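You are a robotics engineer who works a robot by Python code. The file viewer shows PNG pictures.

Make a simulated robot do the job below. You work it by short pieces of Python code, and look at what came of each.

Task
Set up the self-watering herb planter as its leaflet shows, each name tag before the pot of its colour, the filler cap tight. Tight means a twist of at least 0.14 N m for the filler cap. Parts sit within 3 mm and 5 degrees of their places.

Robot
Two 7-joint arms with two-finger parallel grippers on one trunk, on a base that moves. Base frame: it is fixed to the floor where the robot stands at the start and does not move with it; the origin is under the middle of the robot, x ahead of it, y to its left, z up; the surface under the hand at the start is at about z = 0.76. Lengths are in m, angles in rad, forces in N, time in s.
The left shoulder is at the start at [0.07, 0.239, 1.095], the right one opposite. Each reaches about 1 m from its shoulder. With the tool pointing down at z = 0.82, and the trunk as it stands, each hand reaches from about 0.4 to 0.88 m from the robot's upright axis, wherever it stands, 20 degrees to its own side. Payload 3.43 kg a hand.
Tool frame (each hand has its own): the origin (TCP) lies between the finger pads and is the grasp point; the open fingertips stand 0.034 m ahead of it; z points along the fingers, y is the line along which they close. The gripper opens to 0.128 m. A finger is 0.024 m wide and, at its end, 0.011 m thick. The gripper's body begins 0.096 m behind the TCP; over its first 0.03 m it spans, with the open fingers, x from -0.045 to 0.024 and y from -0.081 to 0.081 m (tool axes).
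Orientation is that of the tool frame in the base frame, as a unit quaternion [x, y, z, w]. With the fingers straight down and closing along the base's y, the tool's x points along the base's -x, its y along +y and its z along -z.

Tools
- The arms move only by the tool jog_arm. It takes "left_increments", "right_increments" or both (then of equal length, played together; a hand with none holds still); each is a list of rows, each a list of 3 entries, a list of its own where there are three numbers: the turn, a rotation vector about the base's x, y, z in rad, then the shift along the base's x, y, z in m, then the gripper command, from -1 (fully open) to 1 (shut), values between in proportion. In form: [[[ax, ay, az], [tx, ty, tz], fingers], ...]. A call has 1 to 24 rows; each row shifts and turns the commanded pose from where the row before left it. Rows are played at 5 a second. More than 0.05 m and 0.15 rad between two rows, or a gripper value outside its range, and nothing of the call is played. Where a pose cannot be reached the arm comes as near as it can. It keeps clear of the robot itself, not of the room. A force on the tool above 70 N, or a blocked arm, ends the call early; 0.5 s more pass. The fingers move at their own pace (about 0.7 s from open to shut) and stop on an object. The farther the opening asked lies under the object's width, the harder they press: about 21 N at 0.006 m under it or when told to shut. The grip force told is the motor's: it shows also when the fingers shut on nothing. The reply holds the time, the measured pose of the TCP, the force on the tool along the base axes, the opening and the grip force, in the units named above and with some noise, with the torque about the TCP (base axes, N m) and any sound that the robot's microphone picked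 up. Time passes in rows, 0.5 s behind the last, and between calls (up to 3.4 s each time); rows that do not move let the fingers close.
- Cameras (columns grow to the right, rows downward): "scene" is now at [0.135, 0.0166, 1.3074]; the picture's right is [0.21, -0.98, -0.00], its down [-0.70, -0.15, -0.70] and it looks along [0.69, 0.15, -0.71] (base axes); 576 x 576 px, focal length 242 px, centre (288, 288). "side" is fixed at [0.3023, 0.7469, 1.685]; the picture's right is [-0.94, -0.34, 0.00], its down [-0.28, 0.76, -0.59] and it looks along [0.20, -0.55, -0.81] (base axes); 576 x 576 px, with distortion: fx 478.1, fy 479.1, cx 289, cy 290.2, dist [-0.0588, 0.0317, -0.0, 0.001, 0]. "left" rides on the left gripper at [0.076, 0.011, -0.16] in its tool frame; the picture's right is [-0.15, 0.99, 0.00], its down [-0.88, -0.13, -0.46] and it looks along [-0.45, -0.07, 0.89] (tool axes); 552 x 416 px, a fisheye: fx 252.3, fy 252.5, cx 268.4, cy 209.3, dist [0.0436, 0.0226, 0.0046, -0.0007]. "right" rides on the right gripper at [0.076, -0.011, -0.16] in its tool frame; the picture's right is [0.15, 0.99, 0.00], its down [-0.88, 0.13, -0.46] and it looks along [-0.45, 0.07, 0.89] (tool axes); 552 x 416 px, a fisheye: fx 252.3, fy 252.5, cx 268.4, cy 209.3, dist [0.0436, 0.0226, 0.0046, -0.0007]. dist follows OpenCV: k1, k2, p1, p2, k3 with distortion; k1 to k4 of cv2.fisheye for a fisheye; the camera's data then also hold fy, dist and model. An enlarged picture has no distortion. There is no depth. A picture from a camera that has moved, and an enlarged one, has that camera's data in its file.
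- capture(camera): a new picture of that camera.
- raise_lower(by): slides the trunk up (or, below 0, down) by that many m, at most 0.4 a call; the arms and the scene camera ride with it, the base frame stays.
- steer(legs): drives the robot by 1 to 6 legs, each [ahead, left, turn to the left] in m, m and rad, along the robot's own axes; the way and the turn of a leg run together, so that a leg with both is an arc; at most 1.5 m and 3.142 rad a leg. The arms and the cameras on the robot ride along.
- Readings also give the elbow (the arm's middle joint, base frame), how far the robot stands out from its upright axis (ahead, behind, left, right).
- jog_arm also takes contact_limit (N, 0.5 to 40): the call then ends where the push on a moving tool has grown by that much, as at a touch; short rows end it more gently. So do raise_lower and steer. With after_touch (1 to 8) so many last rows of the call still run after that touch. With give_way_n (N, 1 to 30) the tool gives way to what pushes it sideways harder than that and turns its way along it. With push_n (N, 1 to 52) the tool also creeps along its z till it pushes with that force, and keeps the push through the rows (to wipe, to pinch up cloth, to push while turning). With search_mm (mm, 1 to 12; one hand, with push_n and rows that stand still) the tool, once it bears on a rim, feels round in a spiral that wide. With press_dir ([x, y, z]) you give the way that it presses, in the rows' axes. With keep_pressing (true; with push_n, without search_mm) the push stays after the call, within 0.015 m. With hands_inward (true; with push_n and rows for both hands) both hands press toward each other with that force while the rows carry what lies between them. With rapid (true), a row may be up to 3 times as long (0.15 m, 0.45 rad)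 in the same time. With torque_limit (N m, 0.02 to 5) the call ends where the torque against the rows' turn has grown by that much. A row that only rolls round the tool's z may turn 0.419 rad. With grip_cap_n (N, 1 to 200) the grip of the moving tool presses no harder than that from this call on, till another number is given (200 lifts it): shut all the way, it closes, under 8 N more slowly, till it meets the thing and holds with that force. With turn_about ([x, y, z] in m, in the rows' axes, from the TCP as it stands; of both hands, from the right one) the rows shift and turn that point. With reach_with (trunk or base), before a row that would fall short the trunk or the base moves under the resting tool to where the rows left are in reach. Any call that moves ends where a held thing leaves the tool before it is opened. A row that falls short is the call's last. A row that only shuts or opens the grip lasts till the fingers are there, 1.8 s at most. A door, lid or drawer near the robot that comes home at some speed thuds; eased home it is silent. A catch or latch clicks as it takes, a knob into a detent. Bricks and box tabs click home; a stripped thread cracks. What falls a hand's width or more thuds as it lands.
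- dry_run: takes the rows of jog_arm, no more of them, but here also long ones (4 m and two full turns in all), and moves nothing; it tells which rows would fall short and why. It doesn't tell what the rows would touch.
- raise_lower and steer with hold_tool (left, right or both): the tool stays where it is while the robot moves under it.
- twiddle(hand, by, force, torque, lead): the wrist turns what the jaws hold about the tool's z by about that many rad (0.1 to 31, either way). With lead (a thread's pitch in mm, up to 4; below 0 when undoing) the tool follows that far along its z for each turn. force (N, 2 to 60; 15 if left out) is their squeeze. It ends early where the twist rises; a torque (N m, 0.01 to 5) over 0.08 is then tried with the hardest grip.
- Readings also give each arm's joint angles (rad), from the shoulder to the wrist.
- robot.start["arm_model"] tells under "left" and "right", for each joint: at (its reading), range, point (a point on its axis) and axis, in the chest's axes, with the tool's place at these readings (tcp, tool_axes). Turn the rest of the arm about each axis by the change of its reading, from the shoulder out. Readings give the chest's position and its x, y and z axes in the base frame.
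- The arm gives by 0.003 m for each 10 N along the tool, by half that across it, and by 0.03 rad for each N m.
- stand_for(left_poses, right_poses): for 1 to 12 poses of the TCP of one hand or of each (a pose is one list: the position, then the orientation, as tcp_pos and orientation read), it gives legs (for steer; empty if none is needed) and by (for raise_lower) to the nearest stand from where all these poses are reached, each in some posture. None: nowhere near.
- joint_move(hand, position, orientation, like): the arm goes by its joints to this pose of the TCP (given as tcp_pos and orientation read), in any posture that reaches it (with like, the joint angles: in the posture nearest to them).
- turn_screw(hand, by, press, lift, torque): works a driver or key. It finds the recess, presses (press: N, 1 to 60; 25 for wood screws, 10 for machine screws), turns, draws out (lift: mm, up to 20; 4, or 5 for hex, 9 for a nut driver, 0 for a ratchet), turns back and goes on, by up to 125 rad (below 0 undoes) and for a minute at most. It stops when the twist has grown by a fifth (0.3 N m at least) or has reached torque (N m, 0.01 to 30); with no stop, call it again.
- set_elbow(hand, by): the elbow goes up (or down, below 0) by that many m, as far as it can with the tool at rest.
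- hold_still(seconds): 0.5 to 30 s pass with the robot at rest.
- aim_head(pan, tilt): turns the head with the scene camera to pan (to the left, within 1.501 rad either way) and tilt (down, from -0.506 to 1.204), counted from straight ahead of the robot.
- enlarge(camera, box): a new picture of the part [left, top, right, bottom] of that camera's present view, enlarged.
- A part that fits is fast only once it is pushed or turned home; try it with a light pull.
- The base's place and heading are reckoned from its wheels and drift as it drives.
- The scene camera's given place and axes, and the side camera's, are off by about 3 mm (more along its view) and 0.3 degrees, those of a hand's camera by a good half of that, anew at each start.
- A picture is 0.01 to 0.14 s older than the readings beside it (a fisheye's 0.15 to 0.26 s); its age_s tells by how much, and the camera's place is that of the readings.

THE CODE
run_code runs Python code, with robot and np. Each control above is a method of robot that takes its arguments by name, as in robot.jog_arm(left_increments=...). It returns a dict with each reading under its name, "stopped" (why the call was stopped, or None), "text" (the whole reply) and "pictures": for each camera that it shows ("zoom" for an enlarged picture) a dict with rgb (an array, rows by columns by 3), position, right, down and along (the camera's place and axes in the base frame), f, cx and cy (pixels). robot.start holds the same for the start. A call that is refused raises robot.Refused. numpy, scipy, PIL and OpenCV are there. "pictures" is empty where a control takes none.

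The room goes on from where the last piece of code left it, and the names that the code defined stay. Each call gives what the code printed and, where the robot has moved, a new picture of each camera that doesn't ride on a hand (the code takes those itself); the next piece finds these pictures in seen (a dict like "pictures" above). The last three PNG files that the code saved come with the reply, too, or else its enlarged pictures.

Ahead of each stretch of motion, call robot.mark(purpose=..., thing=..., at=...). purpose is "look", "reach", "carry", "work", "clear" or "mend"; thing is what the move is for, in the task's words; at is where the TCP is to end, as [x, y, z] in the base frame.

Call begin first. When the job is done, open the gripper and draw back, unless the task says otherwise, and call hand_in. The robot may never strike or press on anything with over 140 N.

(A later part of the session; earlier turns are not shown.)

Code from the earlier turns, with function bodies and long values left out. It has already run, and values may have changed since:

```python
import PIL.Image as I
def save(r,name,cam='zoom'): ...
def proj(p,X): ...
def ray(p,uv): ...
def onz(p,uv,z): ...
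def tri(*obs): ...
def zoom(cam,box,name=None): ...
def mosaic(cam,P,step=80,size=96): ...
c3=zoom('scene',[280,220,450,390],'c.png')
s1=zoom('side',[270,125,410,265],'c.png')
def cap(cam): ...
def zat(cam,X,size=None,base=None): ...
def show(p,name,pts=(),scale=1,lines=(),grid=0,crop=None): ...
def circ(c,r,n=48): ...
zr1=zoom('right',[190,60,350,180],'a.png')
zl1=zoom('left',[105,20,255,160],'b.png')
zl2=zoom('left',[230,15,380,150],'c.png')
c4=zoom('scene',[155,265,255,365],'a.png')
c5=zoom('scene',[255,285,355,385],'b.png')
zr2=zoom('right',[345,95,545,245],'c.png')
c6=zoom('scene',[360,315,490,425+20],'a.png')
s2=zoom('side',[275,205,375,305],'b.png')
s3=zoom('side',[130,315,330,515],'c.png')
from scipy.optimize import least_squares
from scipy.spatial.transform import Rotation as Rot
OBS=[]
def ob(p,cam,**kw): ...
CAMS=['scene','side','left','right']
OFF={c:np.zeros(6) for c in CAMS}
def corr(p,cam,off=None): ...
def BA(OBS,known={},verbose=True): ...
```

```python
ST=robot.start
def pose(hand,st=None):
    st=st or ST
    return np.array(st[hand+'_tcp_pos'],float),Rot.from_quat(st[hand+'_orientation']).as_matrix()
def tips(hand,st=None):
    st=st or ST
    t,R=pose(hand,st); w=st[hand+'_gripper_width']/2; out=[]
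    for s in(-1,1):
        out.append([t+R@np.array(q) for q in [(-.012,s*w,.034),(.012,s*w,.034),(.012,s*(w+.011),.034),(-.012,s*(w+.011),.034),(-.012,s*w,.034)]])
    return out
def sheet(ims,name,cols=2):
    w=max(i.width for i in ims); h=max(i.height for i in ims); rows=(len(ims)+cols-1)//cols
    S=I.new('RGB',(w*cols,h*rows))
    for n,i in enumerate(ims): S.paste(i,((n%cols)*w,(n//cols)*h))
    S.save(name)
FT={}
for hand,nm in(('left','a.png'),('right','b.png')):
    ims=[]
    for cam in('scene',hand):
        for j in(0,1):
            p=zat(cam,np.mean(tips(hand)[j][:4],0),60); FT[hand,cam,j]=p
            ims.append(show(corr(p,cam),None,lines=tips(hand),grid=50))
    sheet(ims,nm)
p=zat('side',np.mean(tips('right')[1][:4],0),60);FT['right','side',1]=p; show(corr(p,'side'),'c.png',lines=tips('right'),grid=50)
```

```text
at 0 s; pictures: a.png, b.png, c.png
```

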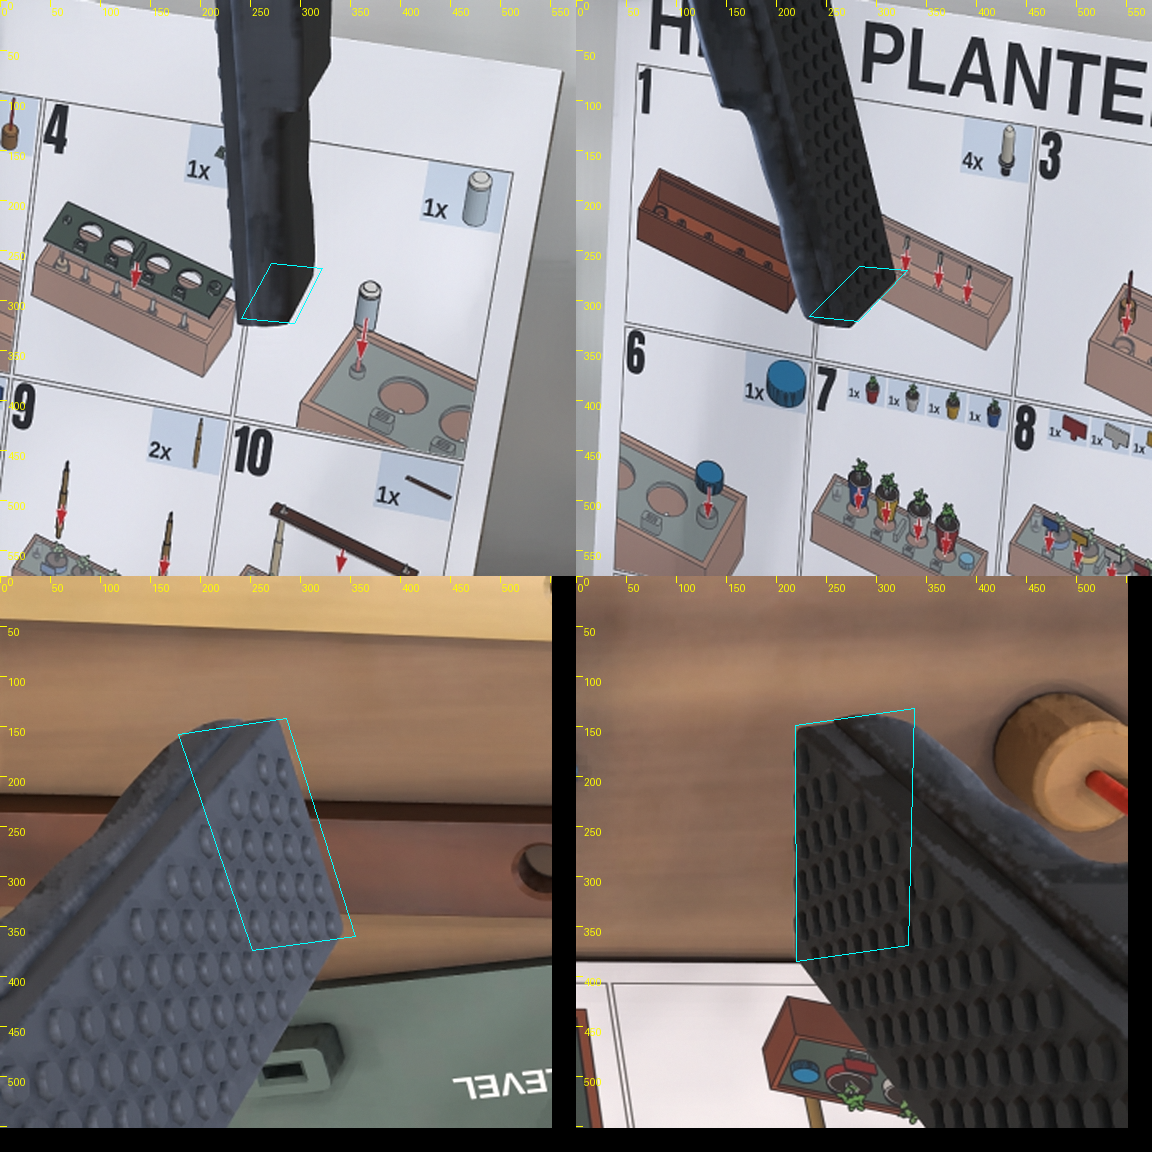

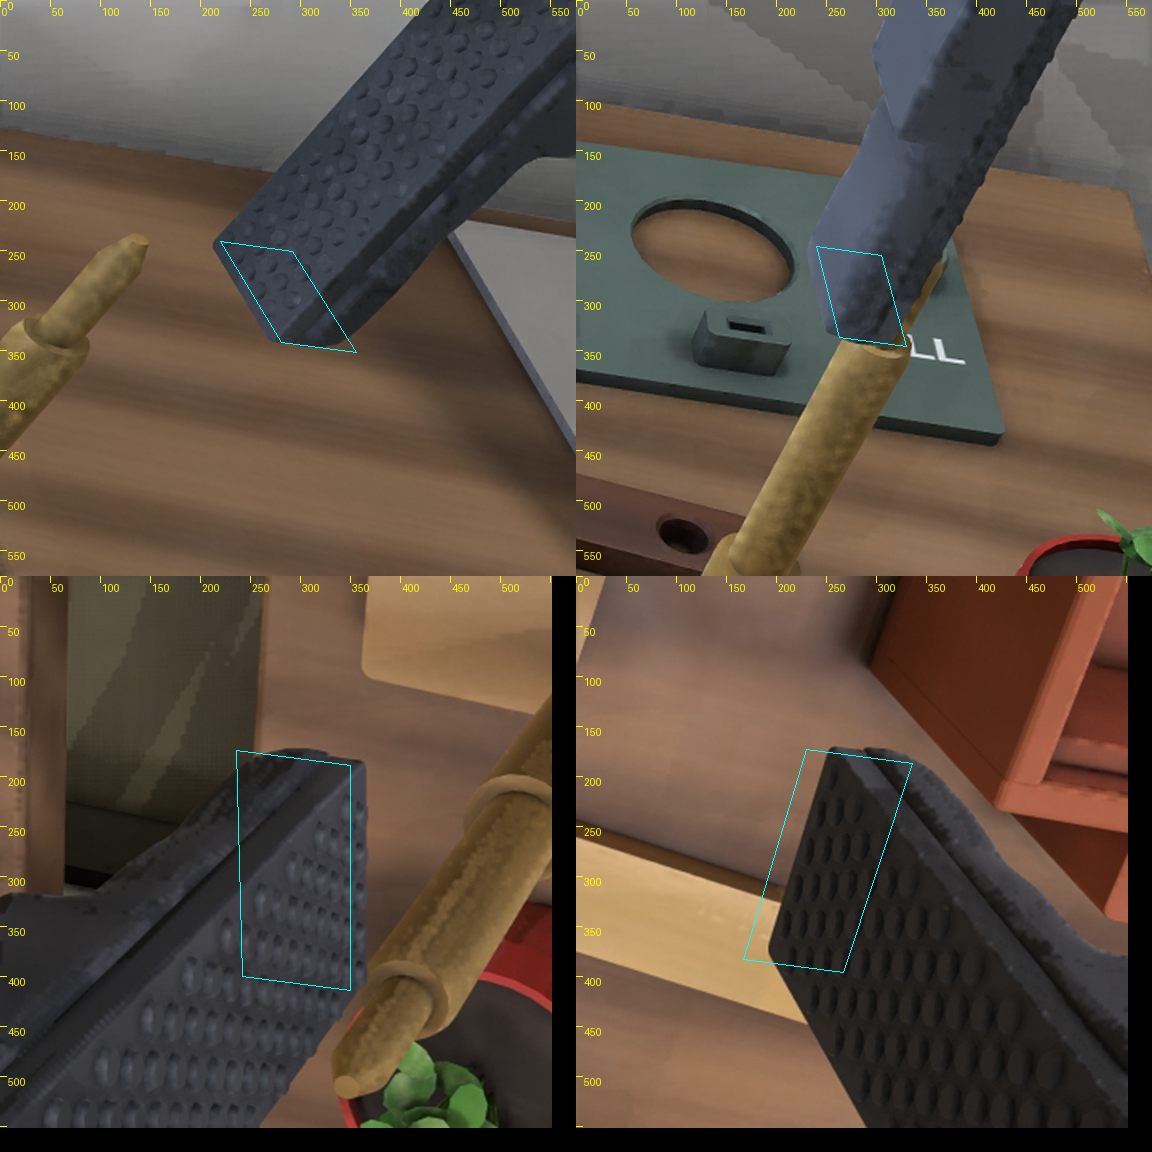

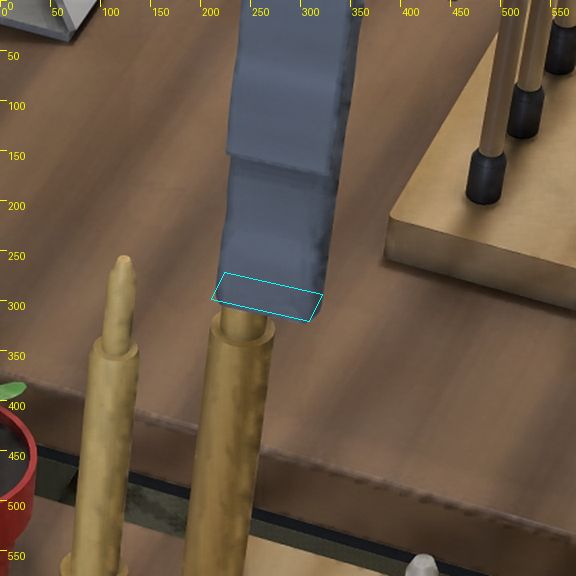

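```python
KN={}
for h in('left','right'):
    for j in(0,1):
        KN[f'{h[0]}f{j}far']=(tips(h)[j][0],.0005); KN[f'{h[0]}f{j}near']=(tips(h)[j][1],.0005)
ob(FT['left','scene',0],'scene',lf0near=(236,325))
ob(FT['left','scene',1],'scene',lf1near=(276,328),lf1far=(321,276))
ob(FT['left','left',0],'left',lf0near=(279,142),lf0far=(345,360))
ob(FT['left','left',1],'left',lf1near=(219,151),lf1far=(219,384))
ob(FT['right','scene',0],'scene',rf0far=(212,245),rf0near=(270,344))
ob(FT['right','right',0],'right',rf0near=(366,185))
ob(FT['right','right',1],'right',rf1near=(253,169),rf1far=(191,375))
PT=BA(OBS,KN)
for k in KN: 
    if k in PT: print(k,PT[k]-KN[k][0])
```

```text
rms 0.4907900609788484 max 1.8531655977870969
scene [ 0.0021 -0.0008  0.0007  0.0031  0.0007  0.0009]
side [ 0.001  -0.     -0.0006  0.0016  0.0037 -0.0026]
left [ 0.0012  0.0005  0.005  -0.0044 -0.0022 -0.0028]
right [-0.0017 -0.0001 -0.0027  0.0008  0.0022  0.0027]
BL [0.5473 0.3737 0.8423]
BR [ 0.5319 -0.0446  0.8433]
FL [0.4084 0.3787 0.8425]
FR [ 0.3934 -0.0394  0.8436]
cap [0.6543 0.2851 0.7749]
k1 [0.4861 0.2861 0.7834]
k2 [0.4833 0.2102 0.7831]
k3 [0.4805 0.1228 0.7842]
k4 [0.4777 0.0472 0.7837]
lf0far [0.5777 0.1421 1.083 ]
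lf0near [0.5538 0.1422 1.0827]
lf1far [0.5768 0.2709 1.0832]
lf1near [0.5534 0.271  1.0827]
lhR [ 0.5749 -0.1956  0.7729]
pL [0.5584 0.3136 0.8212]
pR [0.5486 0.0135 0.8185]
rf0far [ 0.4875 -0.2798  1.0242]
rf0near [ 0.4638 -0.2797  1.024 ]
rf1far [ 0.4872 -0.1508  1.0242]
rf1near [ 0.4637 -0.151   1.0244]
ring [0.4876 0.3435 0.7866]
w1 [ 0.4661 -0.143   0.826 ]
w2 [ 0.4615 -0.1991  0.8258]
w3 [ 0.4567 -0.2544  0.8264]
w4 [ 0.4525 -0.3101  0.8264]
lf0far [-0.     -0.0006  0.0001]
lf0near [ 0.0001 -0.0004 -0.0002]
lf1far [-0.0003  0.0001  0.0003]
lf1near [ 0.0002  0.0003 -0.0002]
rf0far [-0.0001 -0.0001 -0.    ]
rf0near [ 0.0002 -0.     -0.0002]
rf1far [-0.0004  0.0005  0.    ]
rf1near [0.0001 0.0004 0.0002]
at 0 s; pictures: none, as the robot has not moved
```

```python
def zc(cam,X,size=None): return corr(zat(cam,X,size),cam)
def multi(X,name,cams=('scene','side','left','right'),size=48,pts=(),lines=(),cols=2):
    out={}; ims=[]
    for c in cams:
        p=zc(c,X,size[c] if isinstance(size,dict) else size); out[c]=p
        ims.append(show(p,None,pts=pts,lines=lines,grid=50))
    sheet(ims,name,cols); return out
fl=onz(corr(s3,'side'),(127,185),.785); tb=onz(corr(s3,'side'),(50,340),.79); print(fl,tb)
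Mf=multi(fl+[0,0,.025],'a.png',size={'scene':48,'side':60,'left':60,'right':60})
Mt=multi(tb,'b.png',size={'scene':40,'side':48,'left':48,'right':48})
Mw=multi(PT['w1']-[0,0,.015],'c.png',size={'scene':40,'side':40,'left':48,'right':48})
```

```text
[0.6704 0.4235 0.785 ] [0.6626 0.5437 0.79  ]
at 0 s; pictures: a.png, b.png, c.png
```

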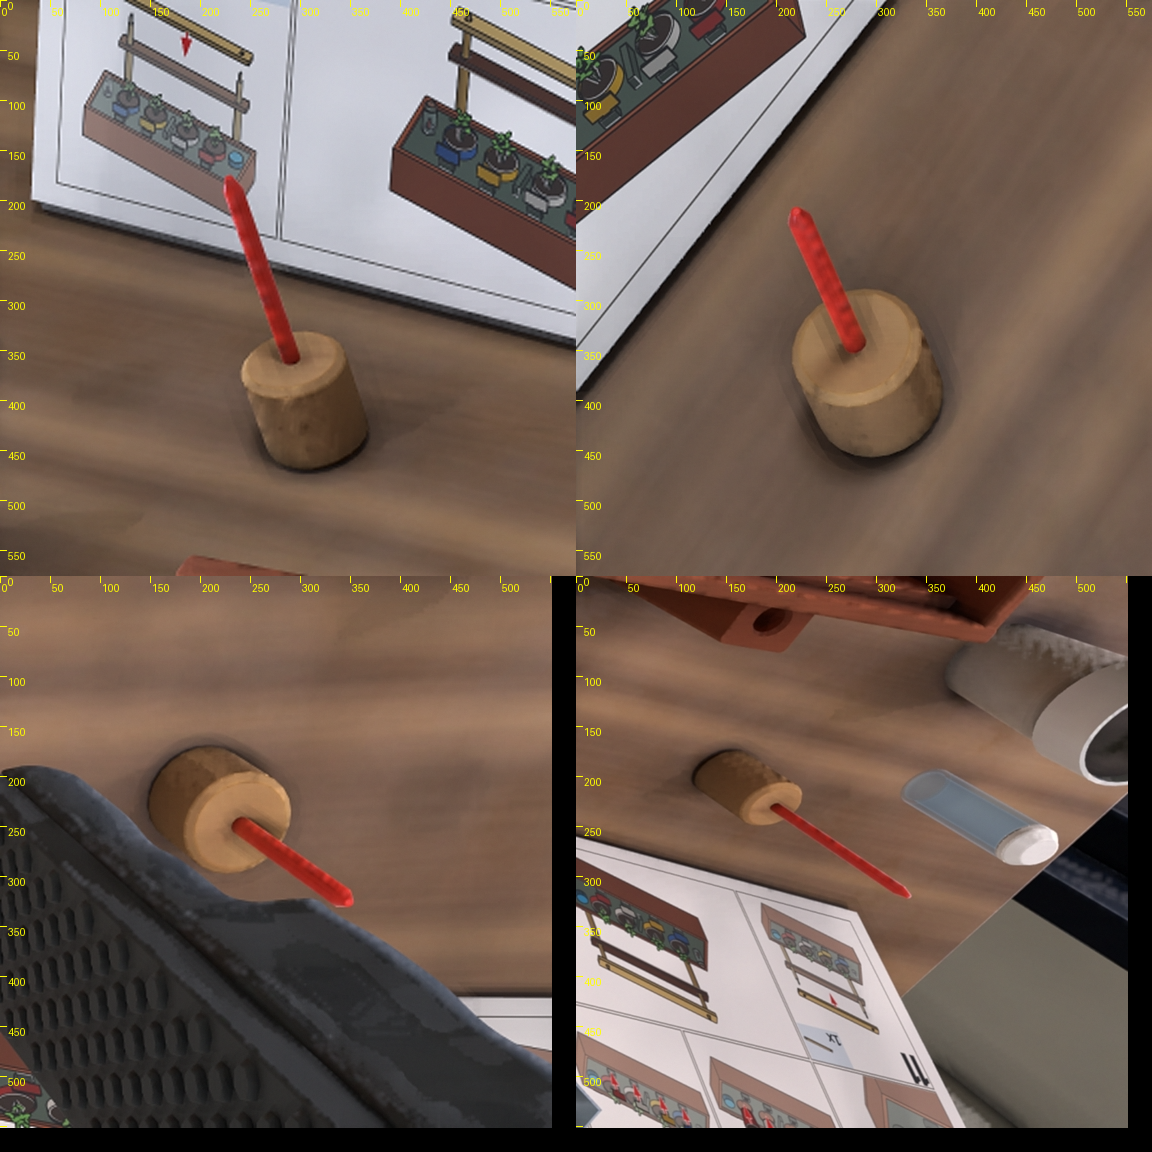

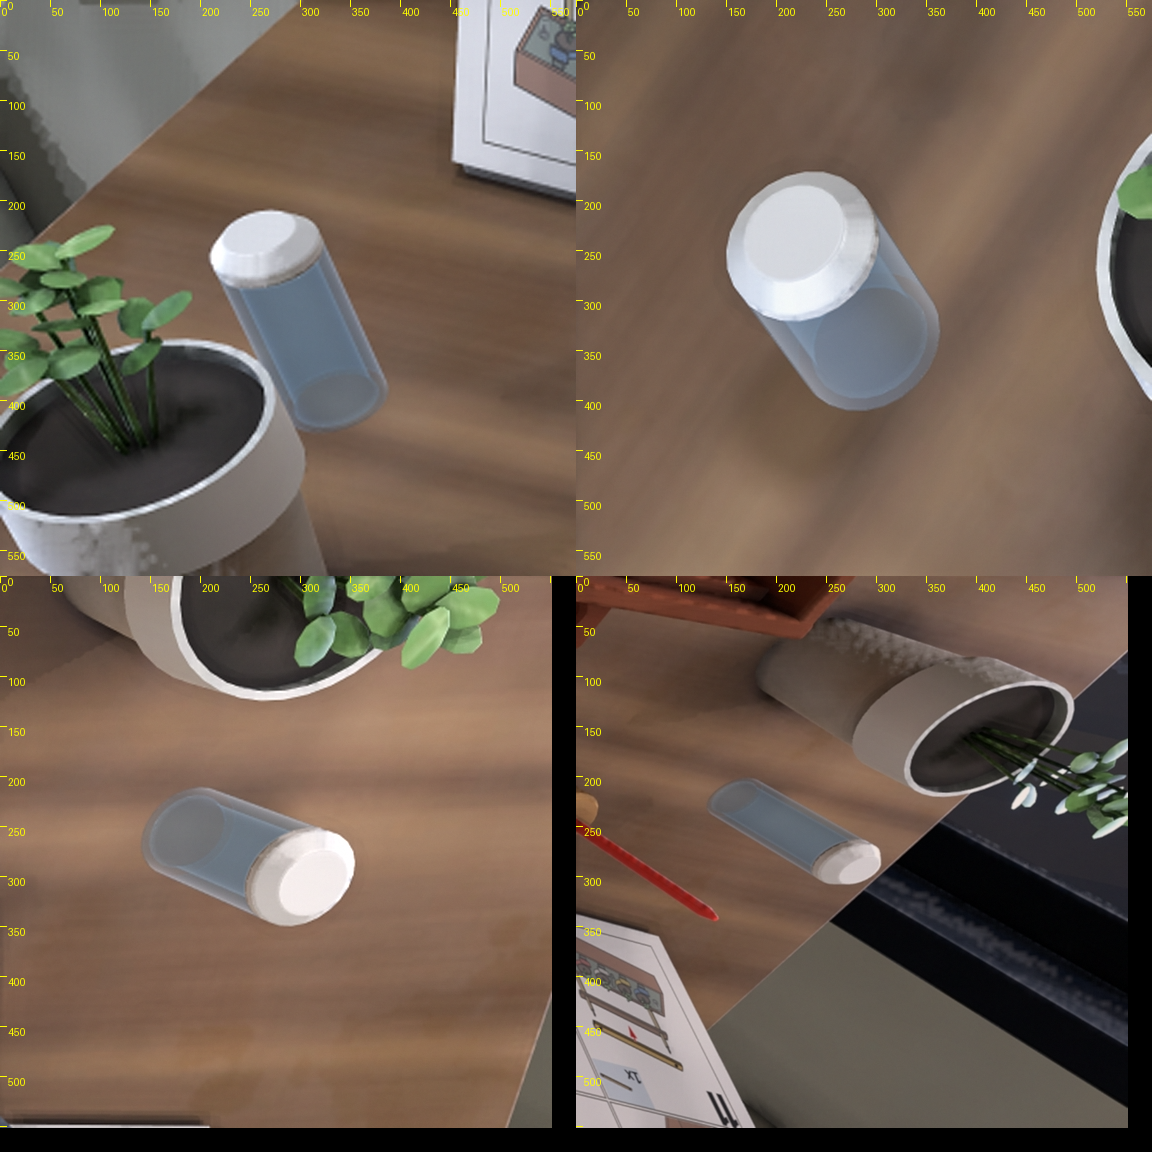

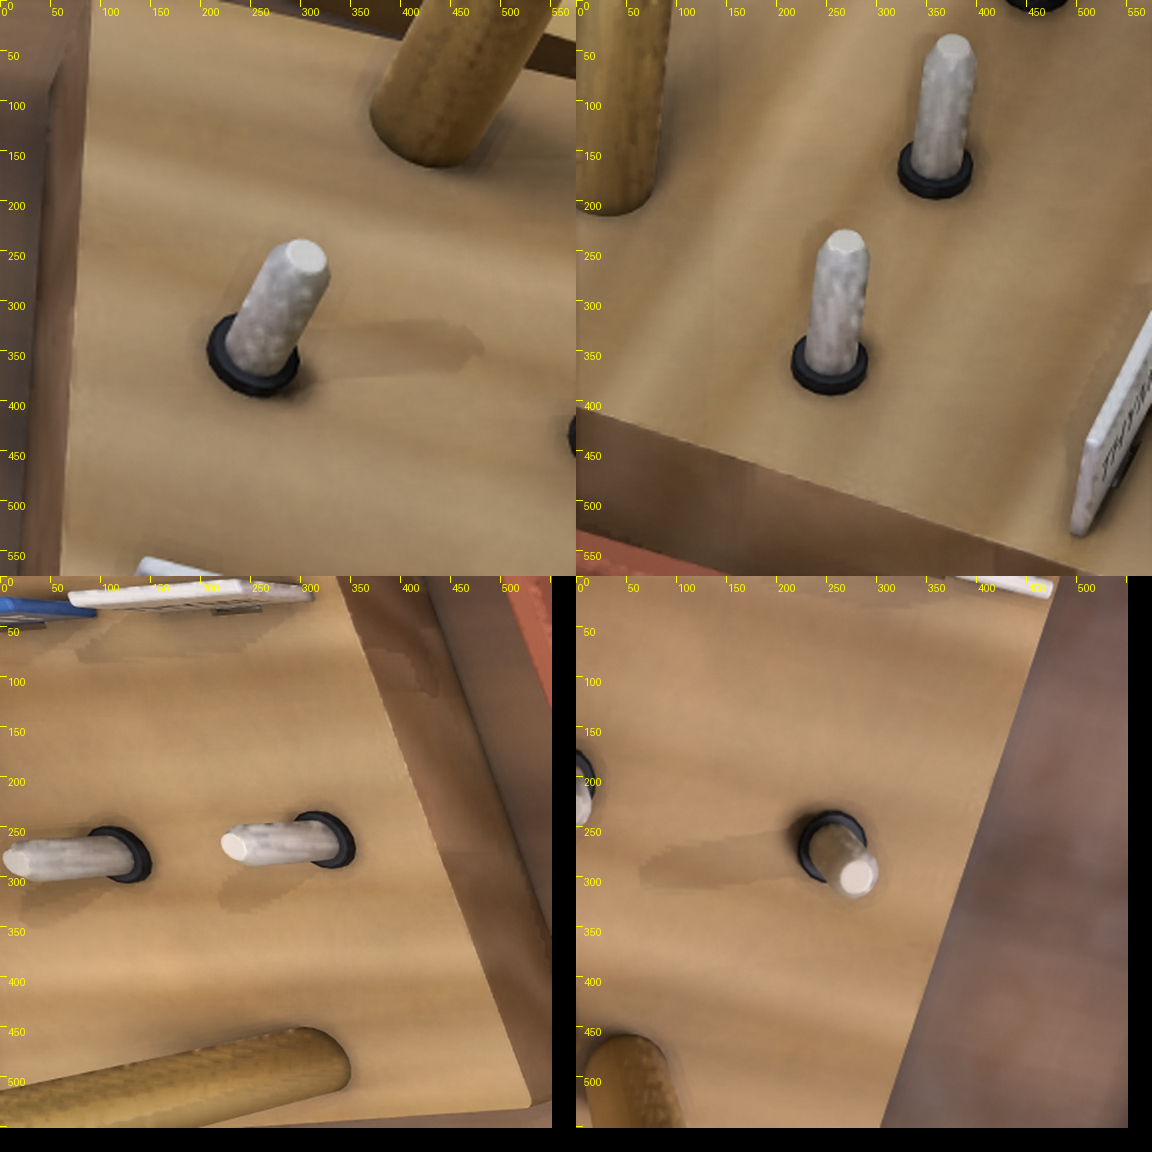

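```python
def T4(M,**kw):
    o={'scene':(0,0),'side':(576,0),'left':(0,576),'right':(576,576)}
    return tri(*[(M[c],np.array(v)-o[c]) for c,v in kw.items()])
print('float tip',T4(Mf,scene=(229,179),side=(796,211),left=(350,903),right=(909,896)))
print('float top',T4(Mf,scene=(292,359),side=(856,345),left=(238,822),right=(774,805)))
print('tube top',T4(Mt,scene=(262,234),side=(796,233),left=(312,883),right=(856,867)))
print('tube bot',T4(Mt,scene=(338,399),side=(869,342),left=(186,833),right=(735,796)))
print('wick top',T4(Mw,scene=(305,257),side=(845,241),left=(233,847),right=(856,878)))
print('wick collar',T4(Mw,scene=(254,351),side=(830,359),left=(321,839),right=(833,847)))
def dia(p,a,b,X): 
    return np.linalg.norm(X-p['position'])*np.linalg.norm(ray(p,a)-ray(p,b))
print('wick d',dia(Mw['side'],(812-576,300),(866-576,302),PT['w1']),'collar',dia(Mw['side'],(791-576,362),(868-576,364),PT['w1']))
print('float d',dia(Mf['side'],(796-576,378),(921-576,325),fl),'stem',dia(Mf['side'],(815-576,280),(835-576,270),fl))
print('tube d',dia(Mt['side'],(736-576,288),(872-576,209),tb))
Mc=multi(PT['cap'],'a.png',size={'scene':40,'side':48,'left':48,'right':48})
d1=zc('scene',[.76,-.08,.77],96); show(d1,'b.png',grid=50,scale=1.5)
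d2=zc('left',[.76,-.2,.77],110); d3=zc('left',[.76,0.0,.77],110); d4=zc('side',[.76,0.0,.77],96); d5=zc('right',[.72,-0.1,.77],200)
sheet([show(q,None,grid=50) for q in (d2,d3,d4,d5)],'c.png')
```

```text
float tip (array([0.6706, 0.4254, 0.8509]), array([0.0005, 0.0002, 0.0005, 0.0007]))
float top (array([0.6703, 0.4251, 0.7888]), array([0.0004, 0.0006, 0.0011, 0.0004]))
tube top (array([0.6654, 0.5413, 0.8091]), array([0.0001, 0.0001, 0.0004, 0.0004]))
tube bot (array([0.6653, 0.5413, 0.7592]), array([0.0002, 0.0005, 0.001 , 0.0009]))
wick top (array([ 0.4659, -0.1436,  0.8259]), array([0.0002, 0.0001, 0.0002, 0.0002]))
wick collar (array([ 0.4656, -0.1434,  0.7968]), array([0.0002, 0.0002, 0.0001, 0.0001]))
wick d 0.009606652323461291 collar 0.01371343456259048
float d 0.028259838261824072 stem 0.0046544901188030835
tube d 0.0237083833679506
at 0 s; pictures: a.png, b.png, c.png
```

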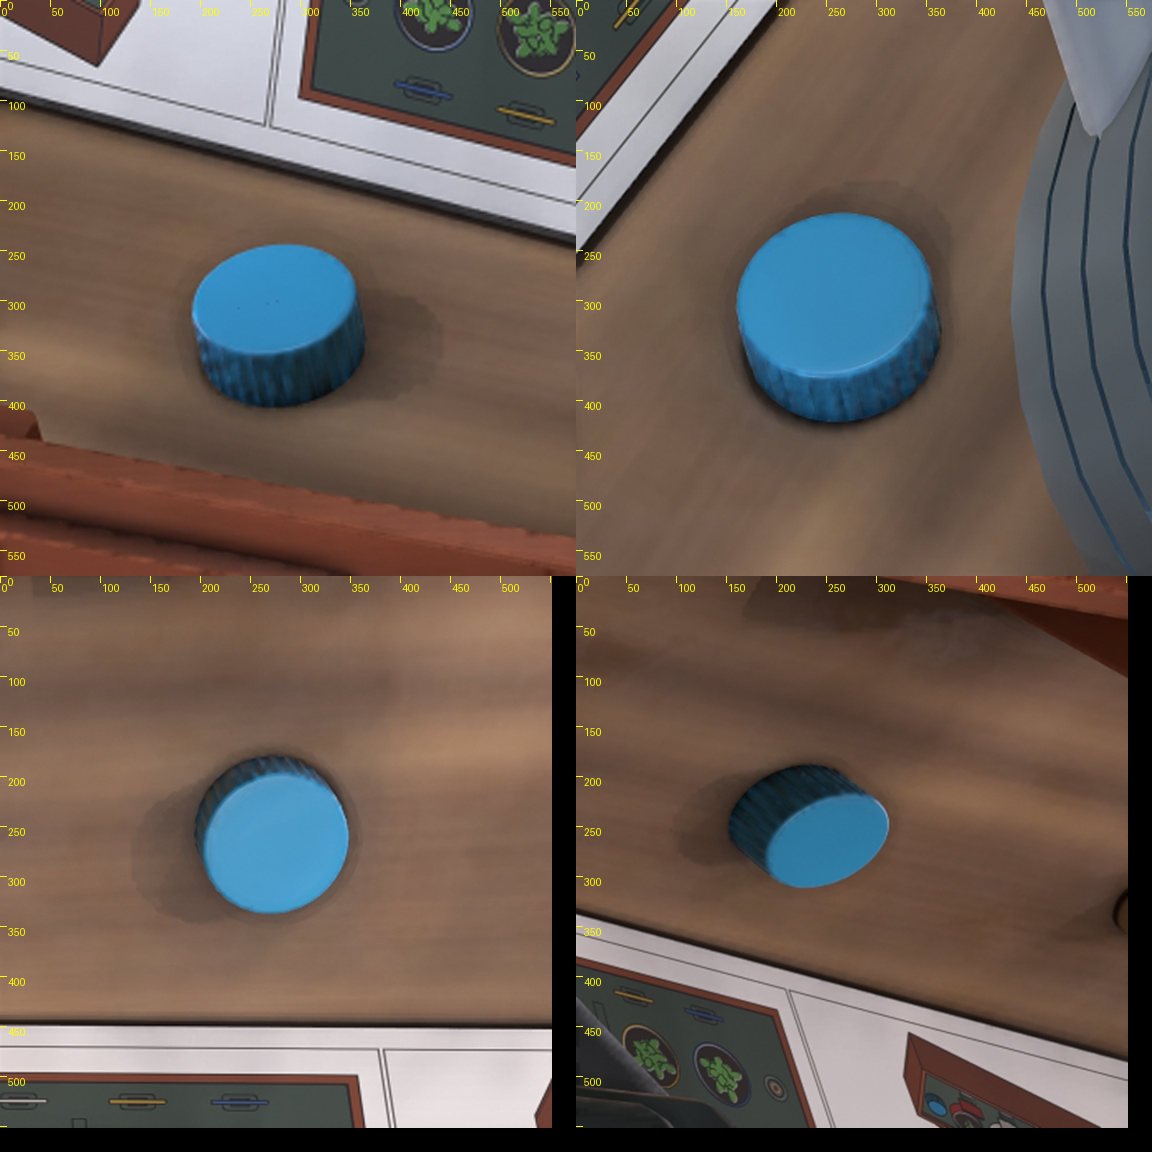

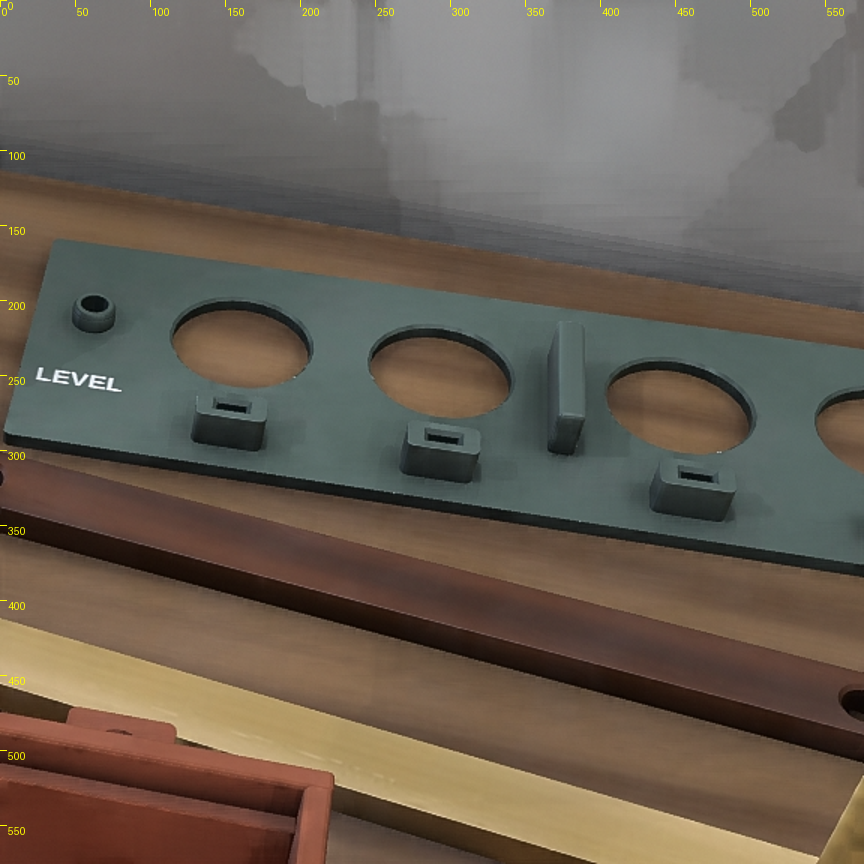

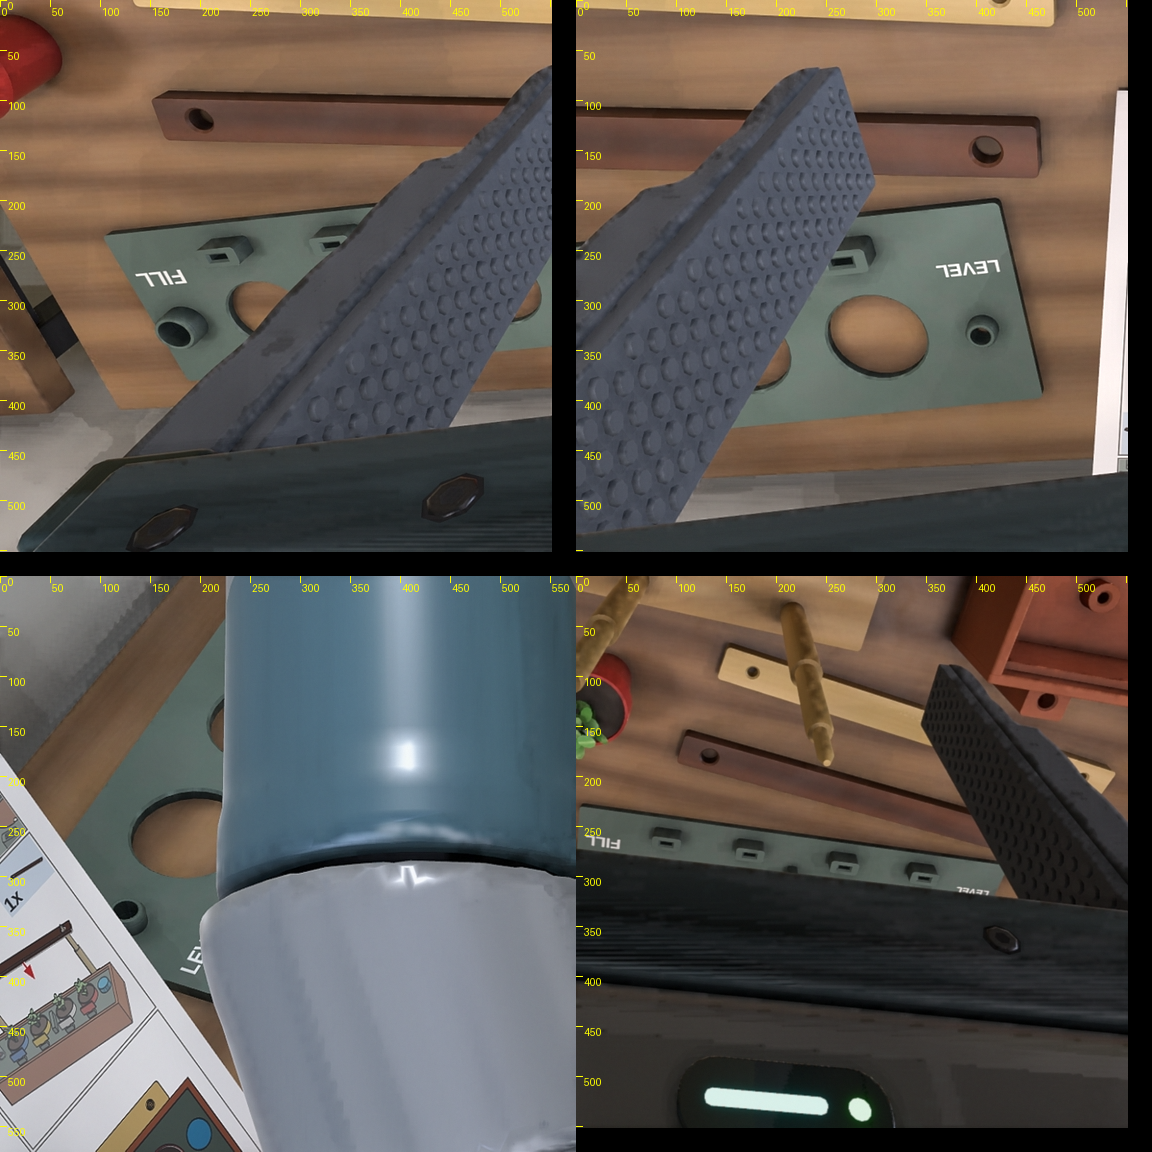

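```python
print('cap',T4(Mc,scene=(275,299),side=(835,293),left=(276,842),right=(827,841)), dia(Mc['side'],(737-576,310),(934-576,280),PT['cap']))
S=lambda u,v:(u/1.5,v/1.5)
print('level boss',tri((d1,S(94,303)),(d3,(983-576,334)),(d4,(125,912-576))))
print('deck FL top',tri((d1,S(3,432)),(d3,(999-576,201))))
print('deck BL top',tri((d1,S(55,239)),(d3,(1043-576,393))))
print('hole1',tri((d1,S(242,344)),(d3,(878-576,336))))
print('slot1',tri((d1,S(231,406)),(d3,(845-576,261)),(d5,(923-576,877-576))))
print('slot2',tri((d1,S(443,438)),(d5,(843-576,867-576))))
print('slot3',tri((d1,S(696,476)),(d5,(749-576,855-576)),(d2,(328,244))))
cc3=corr(c3,'scene')
print('slot4',tri((cc3,(439,214)),(d5,(666-576,842-576)),(d2,(219,257))))
print('deck FR top',tri((cc3,(532,253)),(d2,(105,235))))
print('dark R hole',tri((cc3,(419,290)),(d2,(201,119)),(d5,(710-576,755-576)),(corr(s1,'side'),(70,257))))
print('dark L hole',tri((cc3,(87,204)),(d3,(988-576,150))))
print('light L hole',tri((corr(c5,'scene'),(227,62)),(d5,(1085-576,776-576))))
for z in(.778,.78,.782): print('neck',onz(d2,(174,335),z))
print('handle front top',tri((d1,S(570,416)),(d5,(790-576,872-576))))
Mp=multi(np.array([.52,-.23,.9]),'a.png',size={'scene':160,'side':140,'left':160,'right':200})
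Mg=multi(np.array([.42,-.22,.81]),'b.png',size={'scene':120,'side':100,'left':90,'right':160})
Mo=multi(np.array([.5,.52,.82]),'c.png',size={'scene':100,'side':130,'left':130,'right':90})
```

```text
cap (array([0.6544, 0.2852, 0.776 ]), array([0.    , 0.0002, 0.0003, 0.0003])) 0.036574243450683
level boss (array([0.809 , 0.0485, 0.7738]), array([0.0009, 0.0007, 0.0003]))
deck FL top (array([0.7362, 0.0728, 0.7667]), array([0.0004, 0.0004]))
deck BL top (array([0.8553, 0.0695, 0.7676]), array([0.0008, 0.0008]))
hole1 (array([ 0.8073, -0.0104,  0.7651]), array([0.0003, 0.0003]))
slot1 (array([ 0.7531, -0.0087,  0.778 ]), array([0.0014, 0.0005, 0.0012]))
slot2 (array([ 0.7512, -0.0851,  0.7786]), array([0.0009, 0.0009]))
slot3 (array([ 0.7457, -0.1727,  0.7823]), array([0.0012, 0.0008, 0.0005]))
slot4 (array([ 0.7452, -0.247 ,  0.7815]), array([0.0027, 0.0026, 0.0001]))
deck FR top (array([ 0.7262, -0.3266,  0.7683]), array([0.001, 0.001]))
dark R hole (array([ 0.6552, -0.2199,  0.7726]), array([0.0007, 0.0002, 0.0012, 0.0004]))
dark L hole (array([0.7053, 0.0759, 0.7724]), array([0., 0.]))
light L hole (array([0.6272, 0.0982, 0.7756]), array([0.0001, 0.0001]))
neck [ 0.8016 -0.3103  0.778 ]
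neck [ 0.8003 -0.3081  0.78  ]
neck [ 0.7991 -0.306   0.782 ]
handle front top (array([ 0.7655, -0.1308,  0.781 ]), array([0.0041, 0.0041]))
at 0 s; pictures: a.png, b.png, c.png
```

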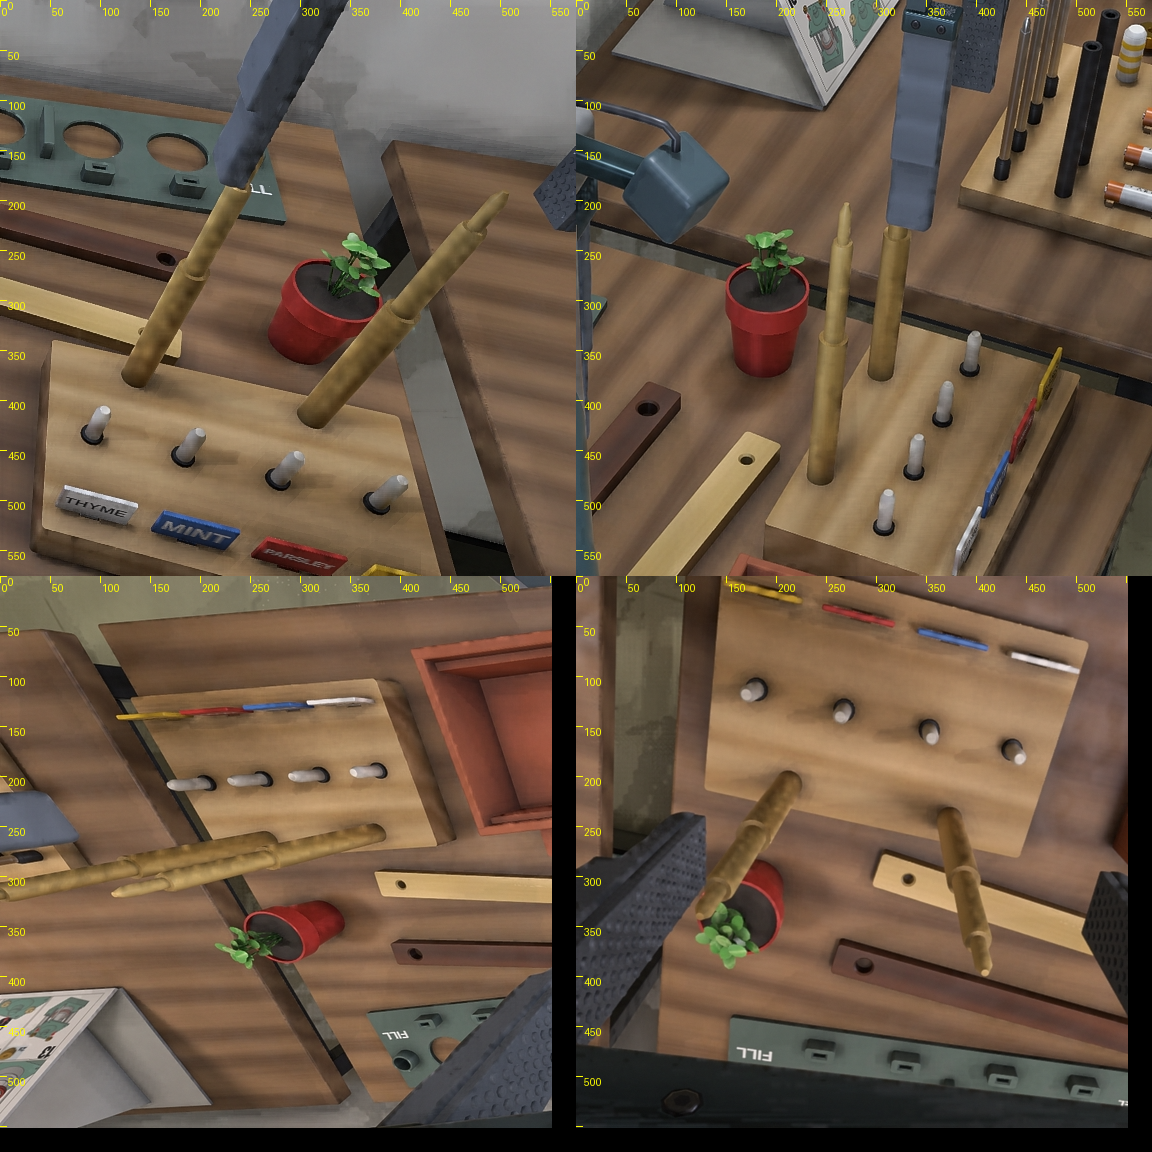

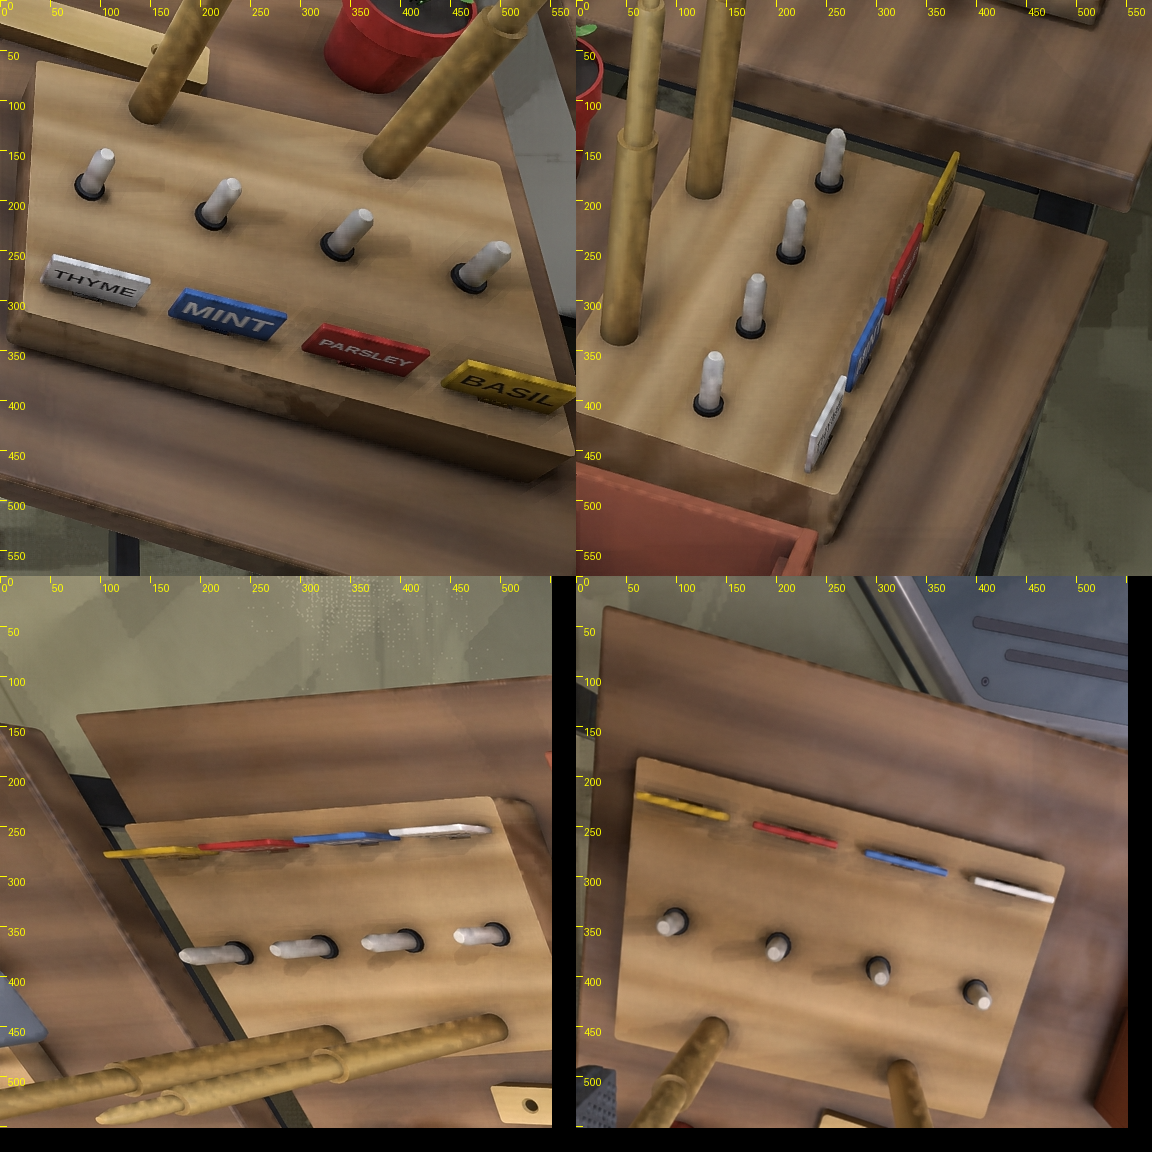

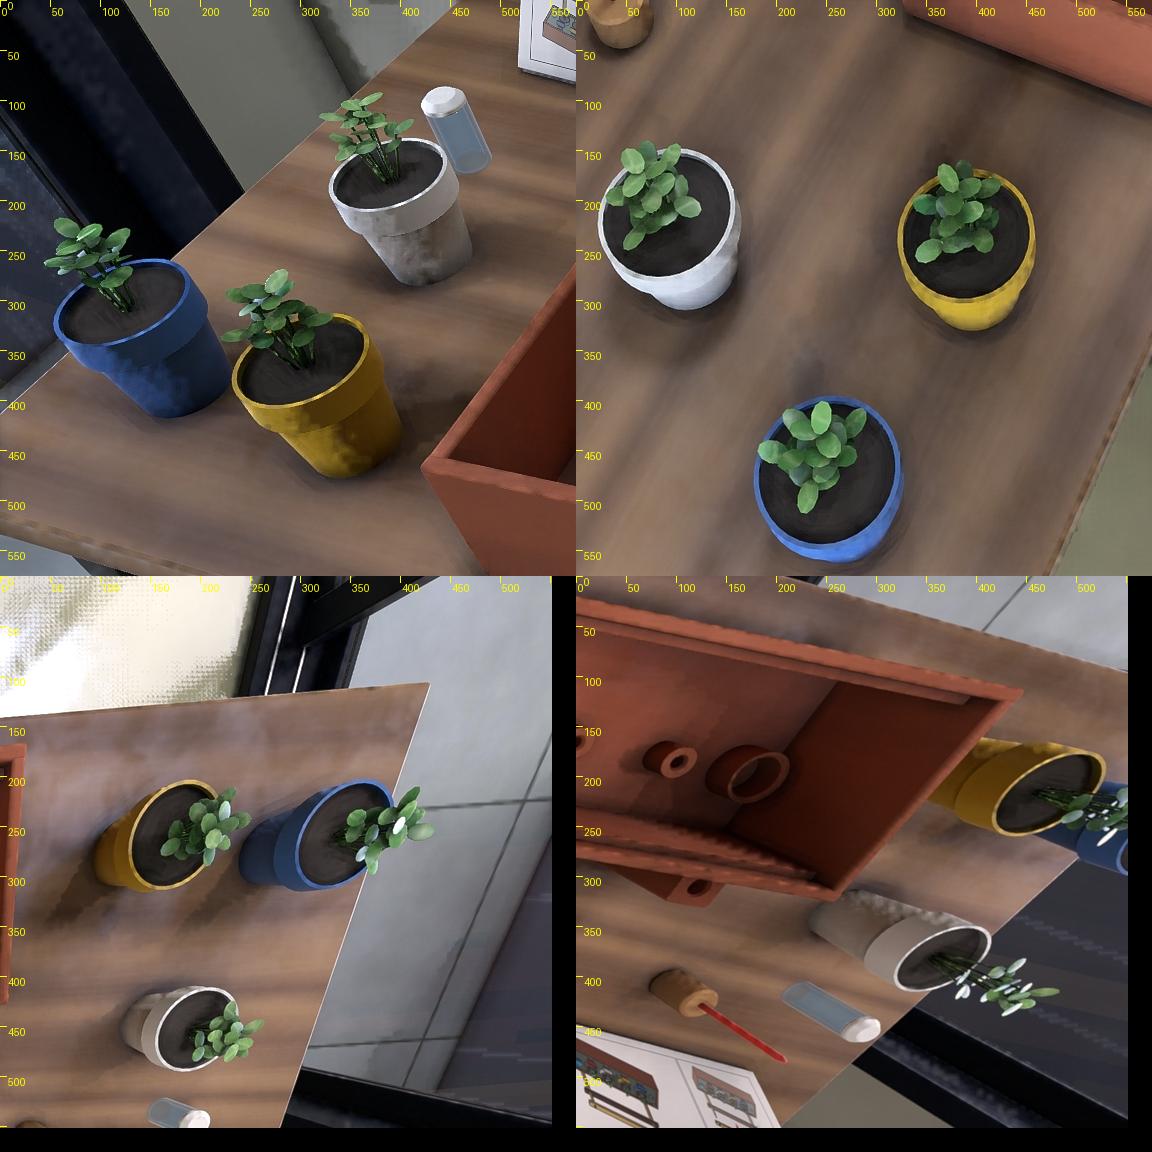

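```python
O4={'scene':(0,0),'side':(576,0),'left':(0,576),'right':(576,576)}
def fitcirc(M,c0,r0,**kw):
    def res(x):
        out=[]
        for c,L in kw.items():
            for uv in L:
                X=onz(M[c],np.array(uv)-O4[c],x[2]); out.append(np.linalg.norm(X[:2]-x[:2])-x[3])
        return np.array(out)
    s=least_squares(res,list(c0)+[r0],x_scale=.001); return s.x,np.abs(s.fun).max().round(4)
print('white',fitcirc(Mo,[.59,.5,.83],.03,scene=[(329,190),(365,211),(446,157),(415,138),(425,196)],side=[(598,222),(661,281),(735,211),(680,148)],left=[(155,1040),(182,1071),(210,987),(237,1005)],right=[(895,975),(912,991),(991,940),(968,925)]))
print('yellow',fitcirc(Mo,[.45,.48,.83],.03,scene=[(232,380),(270,408),(370,338),(340,313),(345,383)],side=[(898,240),(964,303),(1035,232),(975,169)],left=[(128,850),(160,891),(190,780)],right=[(993,815),(1020,835),(1106,770),(1075,751)]))
print('blue',fitcirc(Mo,[.47,.58,.83],.03,scene=[(54,322),(90,347),(191,280),(155,259)],side=[(754,478),(826,549),(901,468),(834,396)],left=[(295,855),(325,890),(365,780)]))
print('red',fitcirc(Mp,[.59,-.32,.83],.03,scene=[(294,279),(320,259),(355,319),(381,300)],side=[(726,288),(767,314),(808,287)],left=[(244,923),(262,910),(290,962),(305,948)],right=[(778,915),(745,953)]))
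print('postL tip',T4(Mp,side=(847,203),left=(113,894),right=(986,973)))
print('postR tip',T4(Mp,scene=(505,194),right=(702,917)))
print('postL sh2',T4(Mp,side=(843,240),left=(156,884),right=(980,942)))
print('postL sh1',T4(Mp,scene=(196,268),side=(833,337),left=(268,857),right=(965,877)))
print('postR sh1',T4(Mp,scene=(401,314),side=(897,231),left=(134,868),right=(755,834)))
print('postL base',T4(Mp,scene=(134,376),side=(820,476),left=(374,834),right=(949,818)))
print('postR base',T4(Mp,scene=(313,416),side=(881,372),left=(267,841),right=(790,783)))
TAG={}
for n,a,b in [('white',dict(scene=(52,256),side=(812,416),left=(459,828),right=(1053,900)),dict(scene=(151,281),side=(843,378),left=(390,833),right=(975,880))),
              ('blue',dict(scene=(184,290),left=(363,834),right=(946,873)),dict(scene=(287,315),side=(881,299),left=(294,840),right=(865,853))),
              ('red',dict(scene=(322,325),left=(270,842),right=(836,845)),dict(scene=(430,352),side=(920,225),left=(200,847),right=(753,825))),
              ('yellow',dict(scene=(466,362),left=(176,849),right=(728,817)),dict(side=(957,153),left=(105,854),right=(636,795)))]:
    A=T4(Mg,**a);B=T4(Mg,**b); TAG[n]=(A[0]+B[0])/2; print(n,A,B,TAG[n],np.linalg.norm(A[0]-B[0]))
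print('block',T4(Mg,scene=(24,311),side=(836,494),left=(493,797),right=(1065,866)),T4(Mg,scene=(575,457),side=(984,190),left=(125,824),right=(638,757)))
print('table',T4(Mg,side=(1108,241),left=(77,716),right=(604,606)))
print('post d',dia(Mp['side'],(813-576,400),(839-576,402),np.array([.515,-.165,.85])),dia(Mp['side'],(828-576,290),(848-576,292),np.array([.515,-.165,.93])),dia(Mp['side'],(840-576,222),(851-576,223),np.array([.515,-.165,.99])))
print('herb top',T4(Mo,scene=(373,98),side=(638,152),left=(254,1025)))
```

```text
white (array([0.5873, 0.5185, 0.8221, 0.0289]), np.float64(0.002))
yellow (array([0.4647, 0.4832, 0.8224, 0.029 ]), np.float64(0.0012))
blue (array([0.48  , 0.5899, 0.8209, 0.0289]), np.float64(0.0005))
red (array([ 0.6005, -0.3112,  0.8244,  0.0282]), np.float64(0.0023))
postL tip (array([ 0.5181, -0.1756,  1.0051]), array([0.0002, 0.0004, 0.0001]))
postR tip (array([ 0.5096, -0.2867,  1.0042]), array([0.0005, 0.0005]))
postL sh2 (array([ 0.5177, -0.1756,  0.9813]), array([0.0012, 0.0014, 0.0008]))
postL sh1 (array([ 0.5176, -0.1755,  0.9091]), array([0.0016, 0.001 , 0.0008, 0.0018]))
postR sh1 (array([ 0.5094, -0.287 ,  0.9082]), array([0.0008, 0.0022, 0.0012, 0.0012]))
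postL base (array([ 0.5183, -0.1759,  0.7953]), array([0.0009, 0.0011, 0.0021, 0.0011]))
postR base (array([ 0.5091, -0.2867,  0.7964]), array([0.0007, 0.0007, 0.0012, 0.0009]))
white (array([ 0.4131, -0.1193,  0.8222]), array([0.0032, 0.005 , 0.0024, 0.0011])) (array([ 0.4096, -0.1599,  0.817 ]), array([0.0006, 0.0006, 0.0001, 0.0002])) [ 0.4113 -0.1396  0.8196] 0.041076810207382256
blue (array([ 0.4082, -0.1744,  0.8179]), array([0.0006, 0.0003, 0.0004])) (array([ 0.4055, -0.2157,  0.8172]), array([0.0005, 0.0007, 0.0006, 0.0002])) [ 0.4068 -0.1951  0.8176] 0.041381937972047755
red (array([ 0.404 , -0.2301,  0.8173]), array([0.0004, 0.0002, 0.0004])) (array([ 0.4008, -0.2712,  0.8173]), array([0.0008, 0.0005, 0.0005, 0.0002])) [ 0.4024 -0.2507  0.8173] 0.04128294684686832
yellow (array([ 0.3993, -0.2838,  0.8189]), array([0.0009, 0.0003, 0.0006])) (array([ 0.3961, -0.3271,  0.8174]), array([0.0001, 0.0003, 0.0004])) [ 0.3977 -0.3055  0.8181] 0.04346075074322425
block (array([ 0.3968, -0.1107,  0.7933]), array([0.0003, 0.0006, 0.0008, 0.0002])) (array([ 0.3793, -0.3322,  0.7945]), array([0.0003, 0.0007, 0.0011, 0.0004]))
table (array([ 0.3163, -0.3585,  0.7595]), array([0.0006, 0.0005, 0.0002]))
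post d 0.01640019806793143 0.011959077150079314 0.006307860121595423
herb top (array([0.5868, 0.5132, 0.8748]), array([0.0073, 0.0059, 0.0099]))
at 0 s; pictures: none, as the robot has not moved
```

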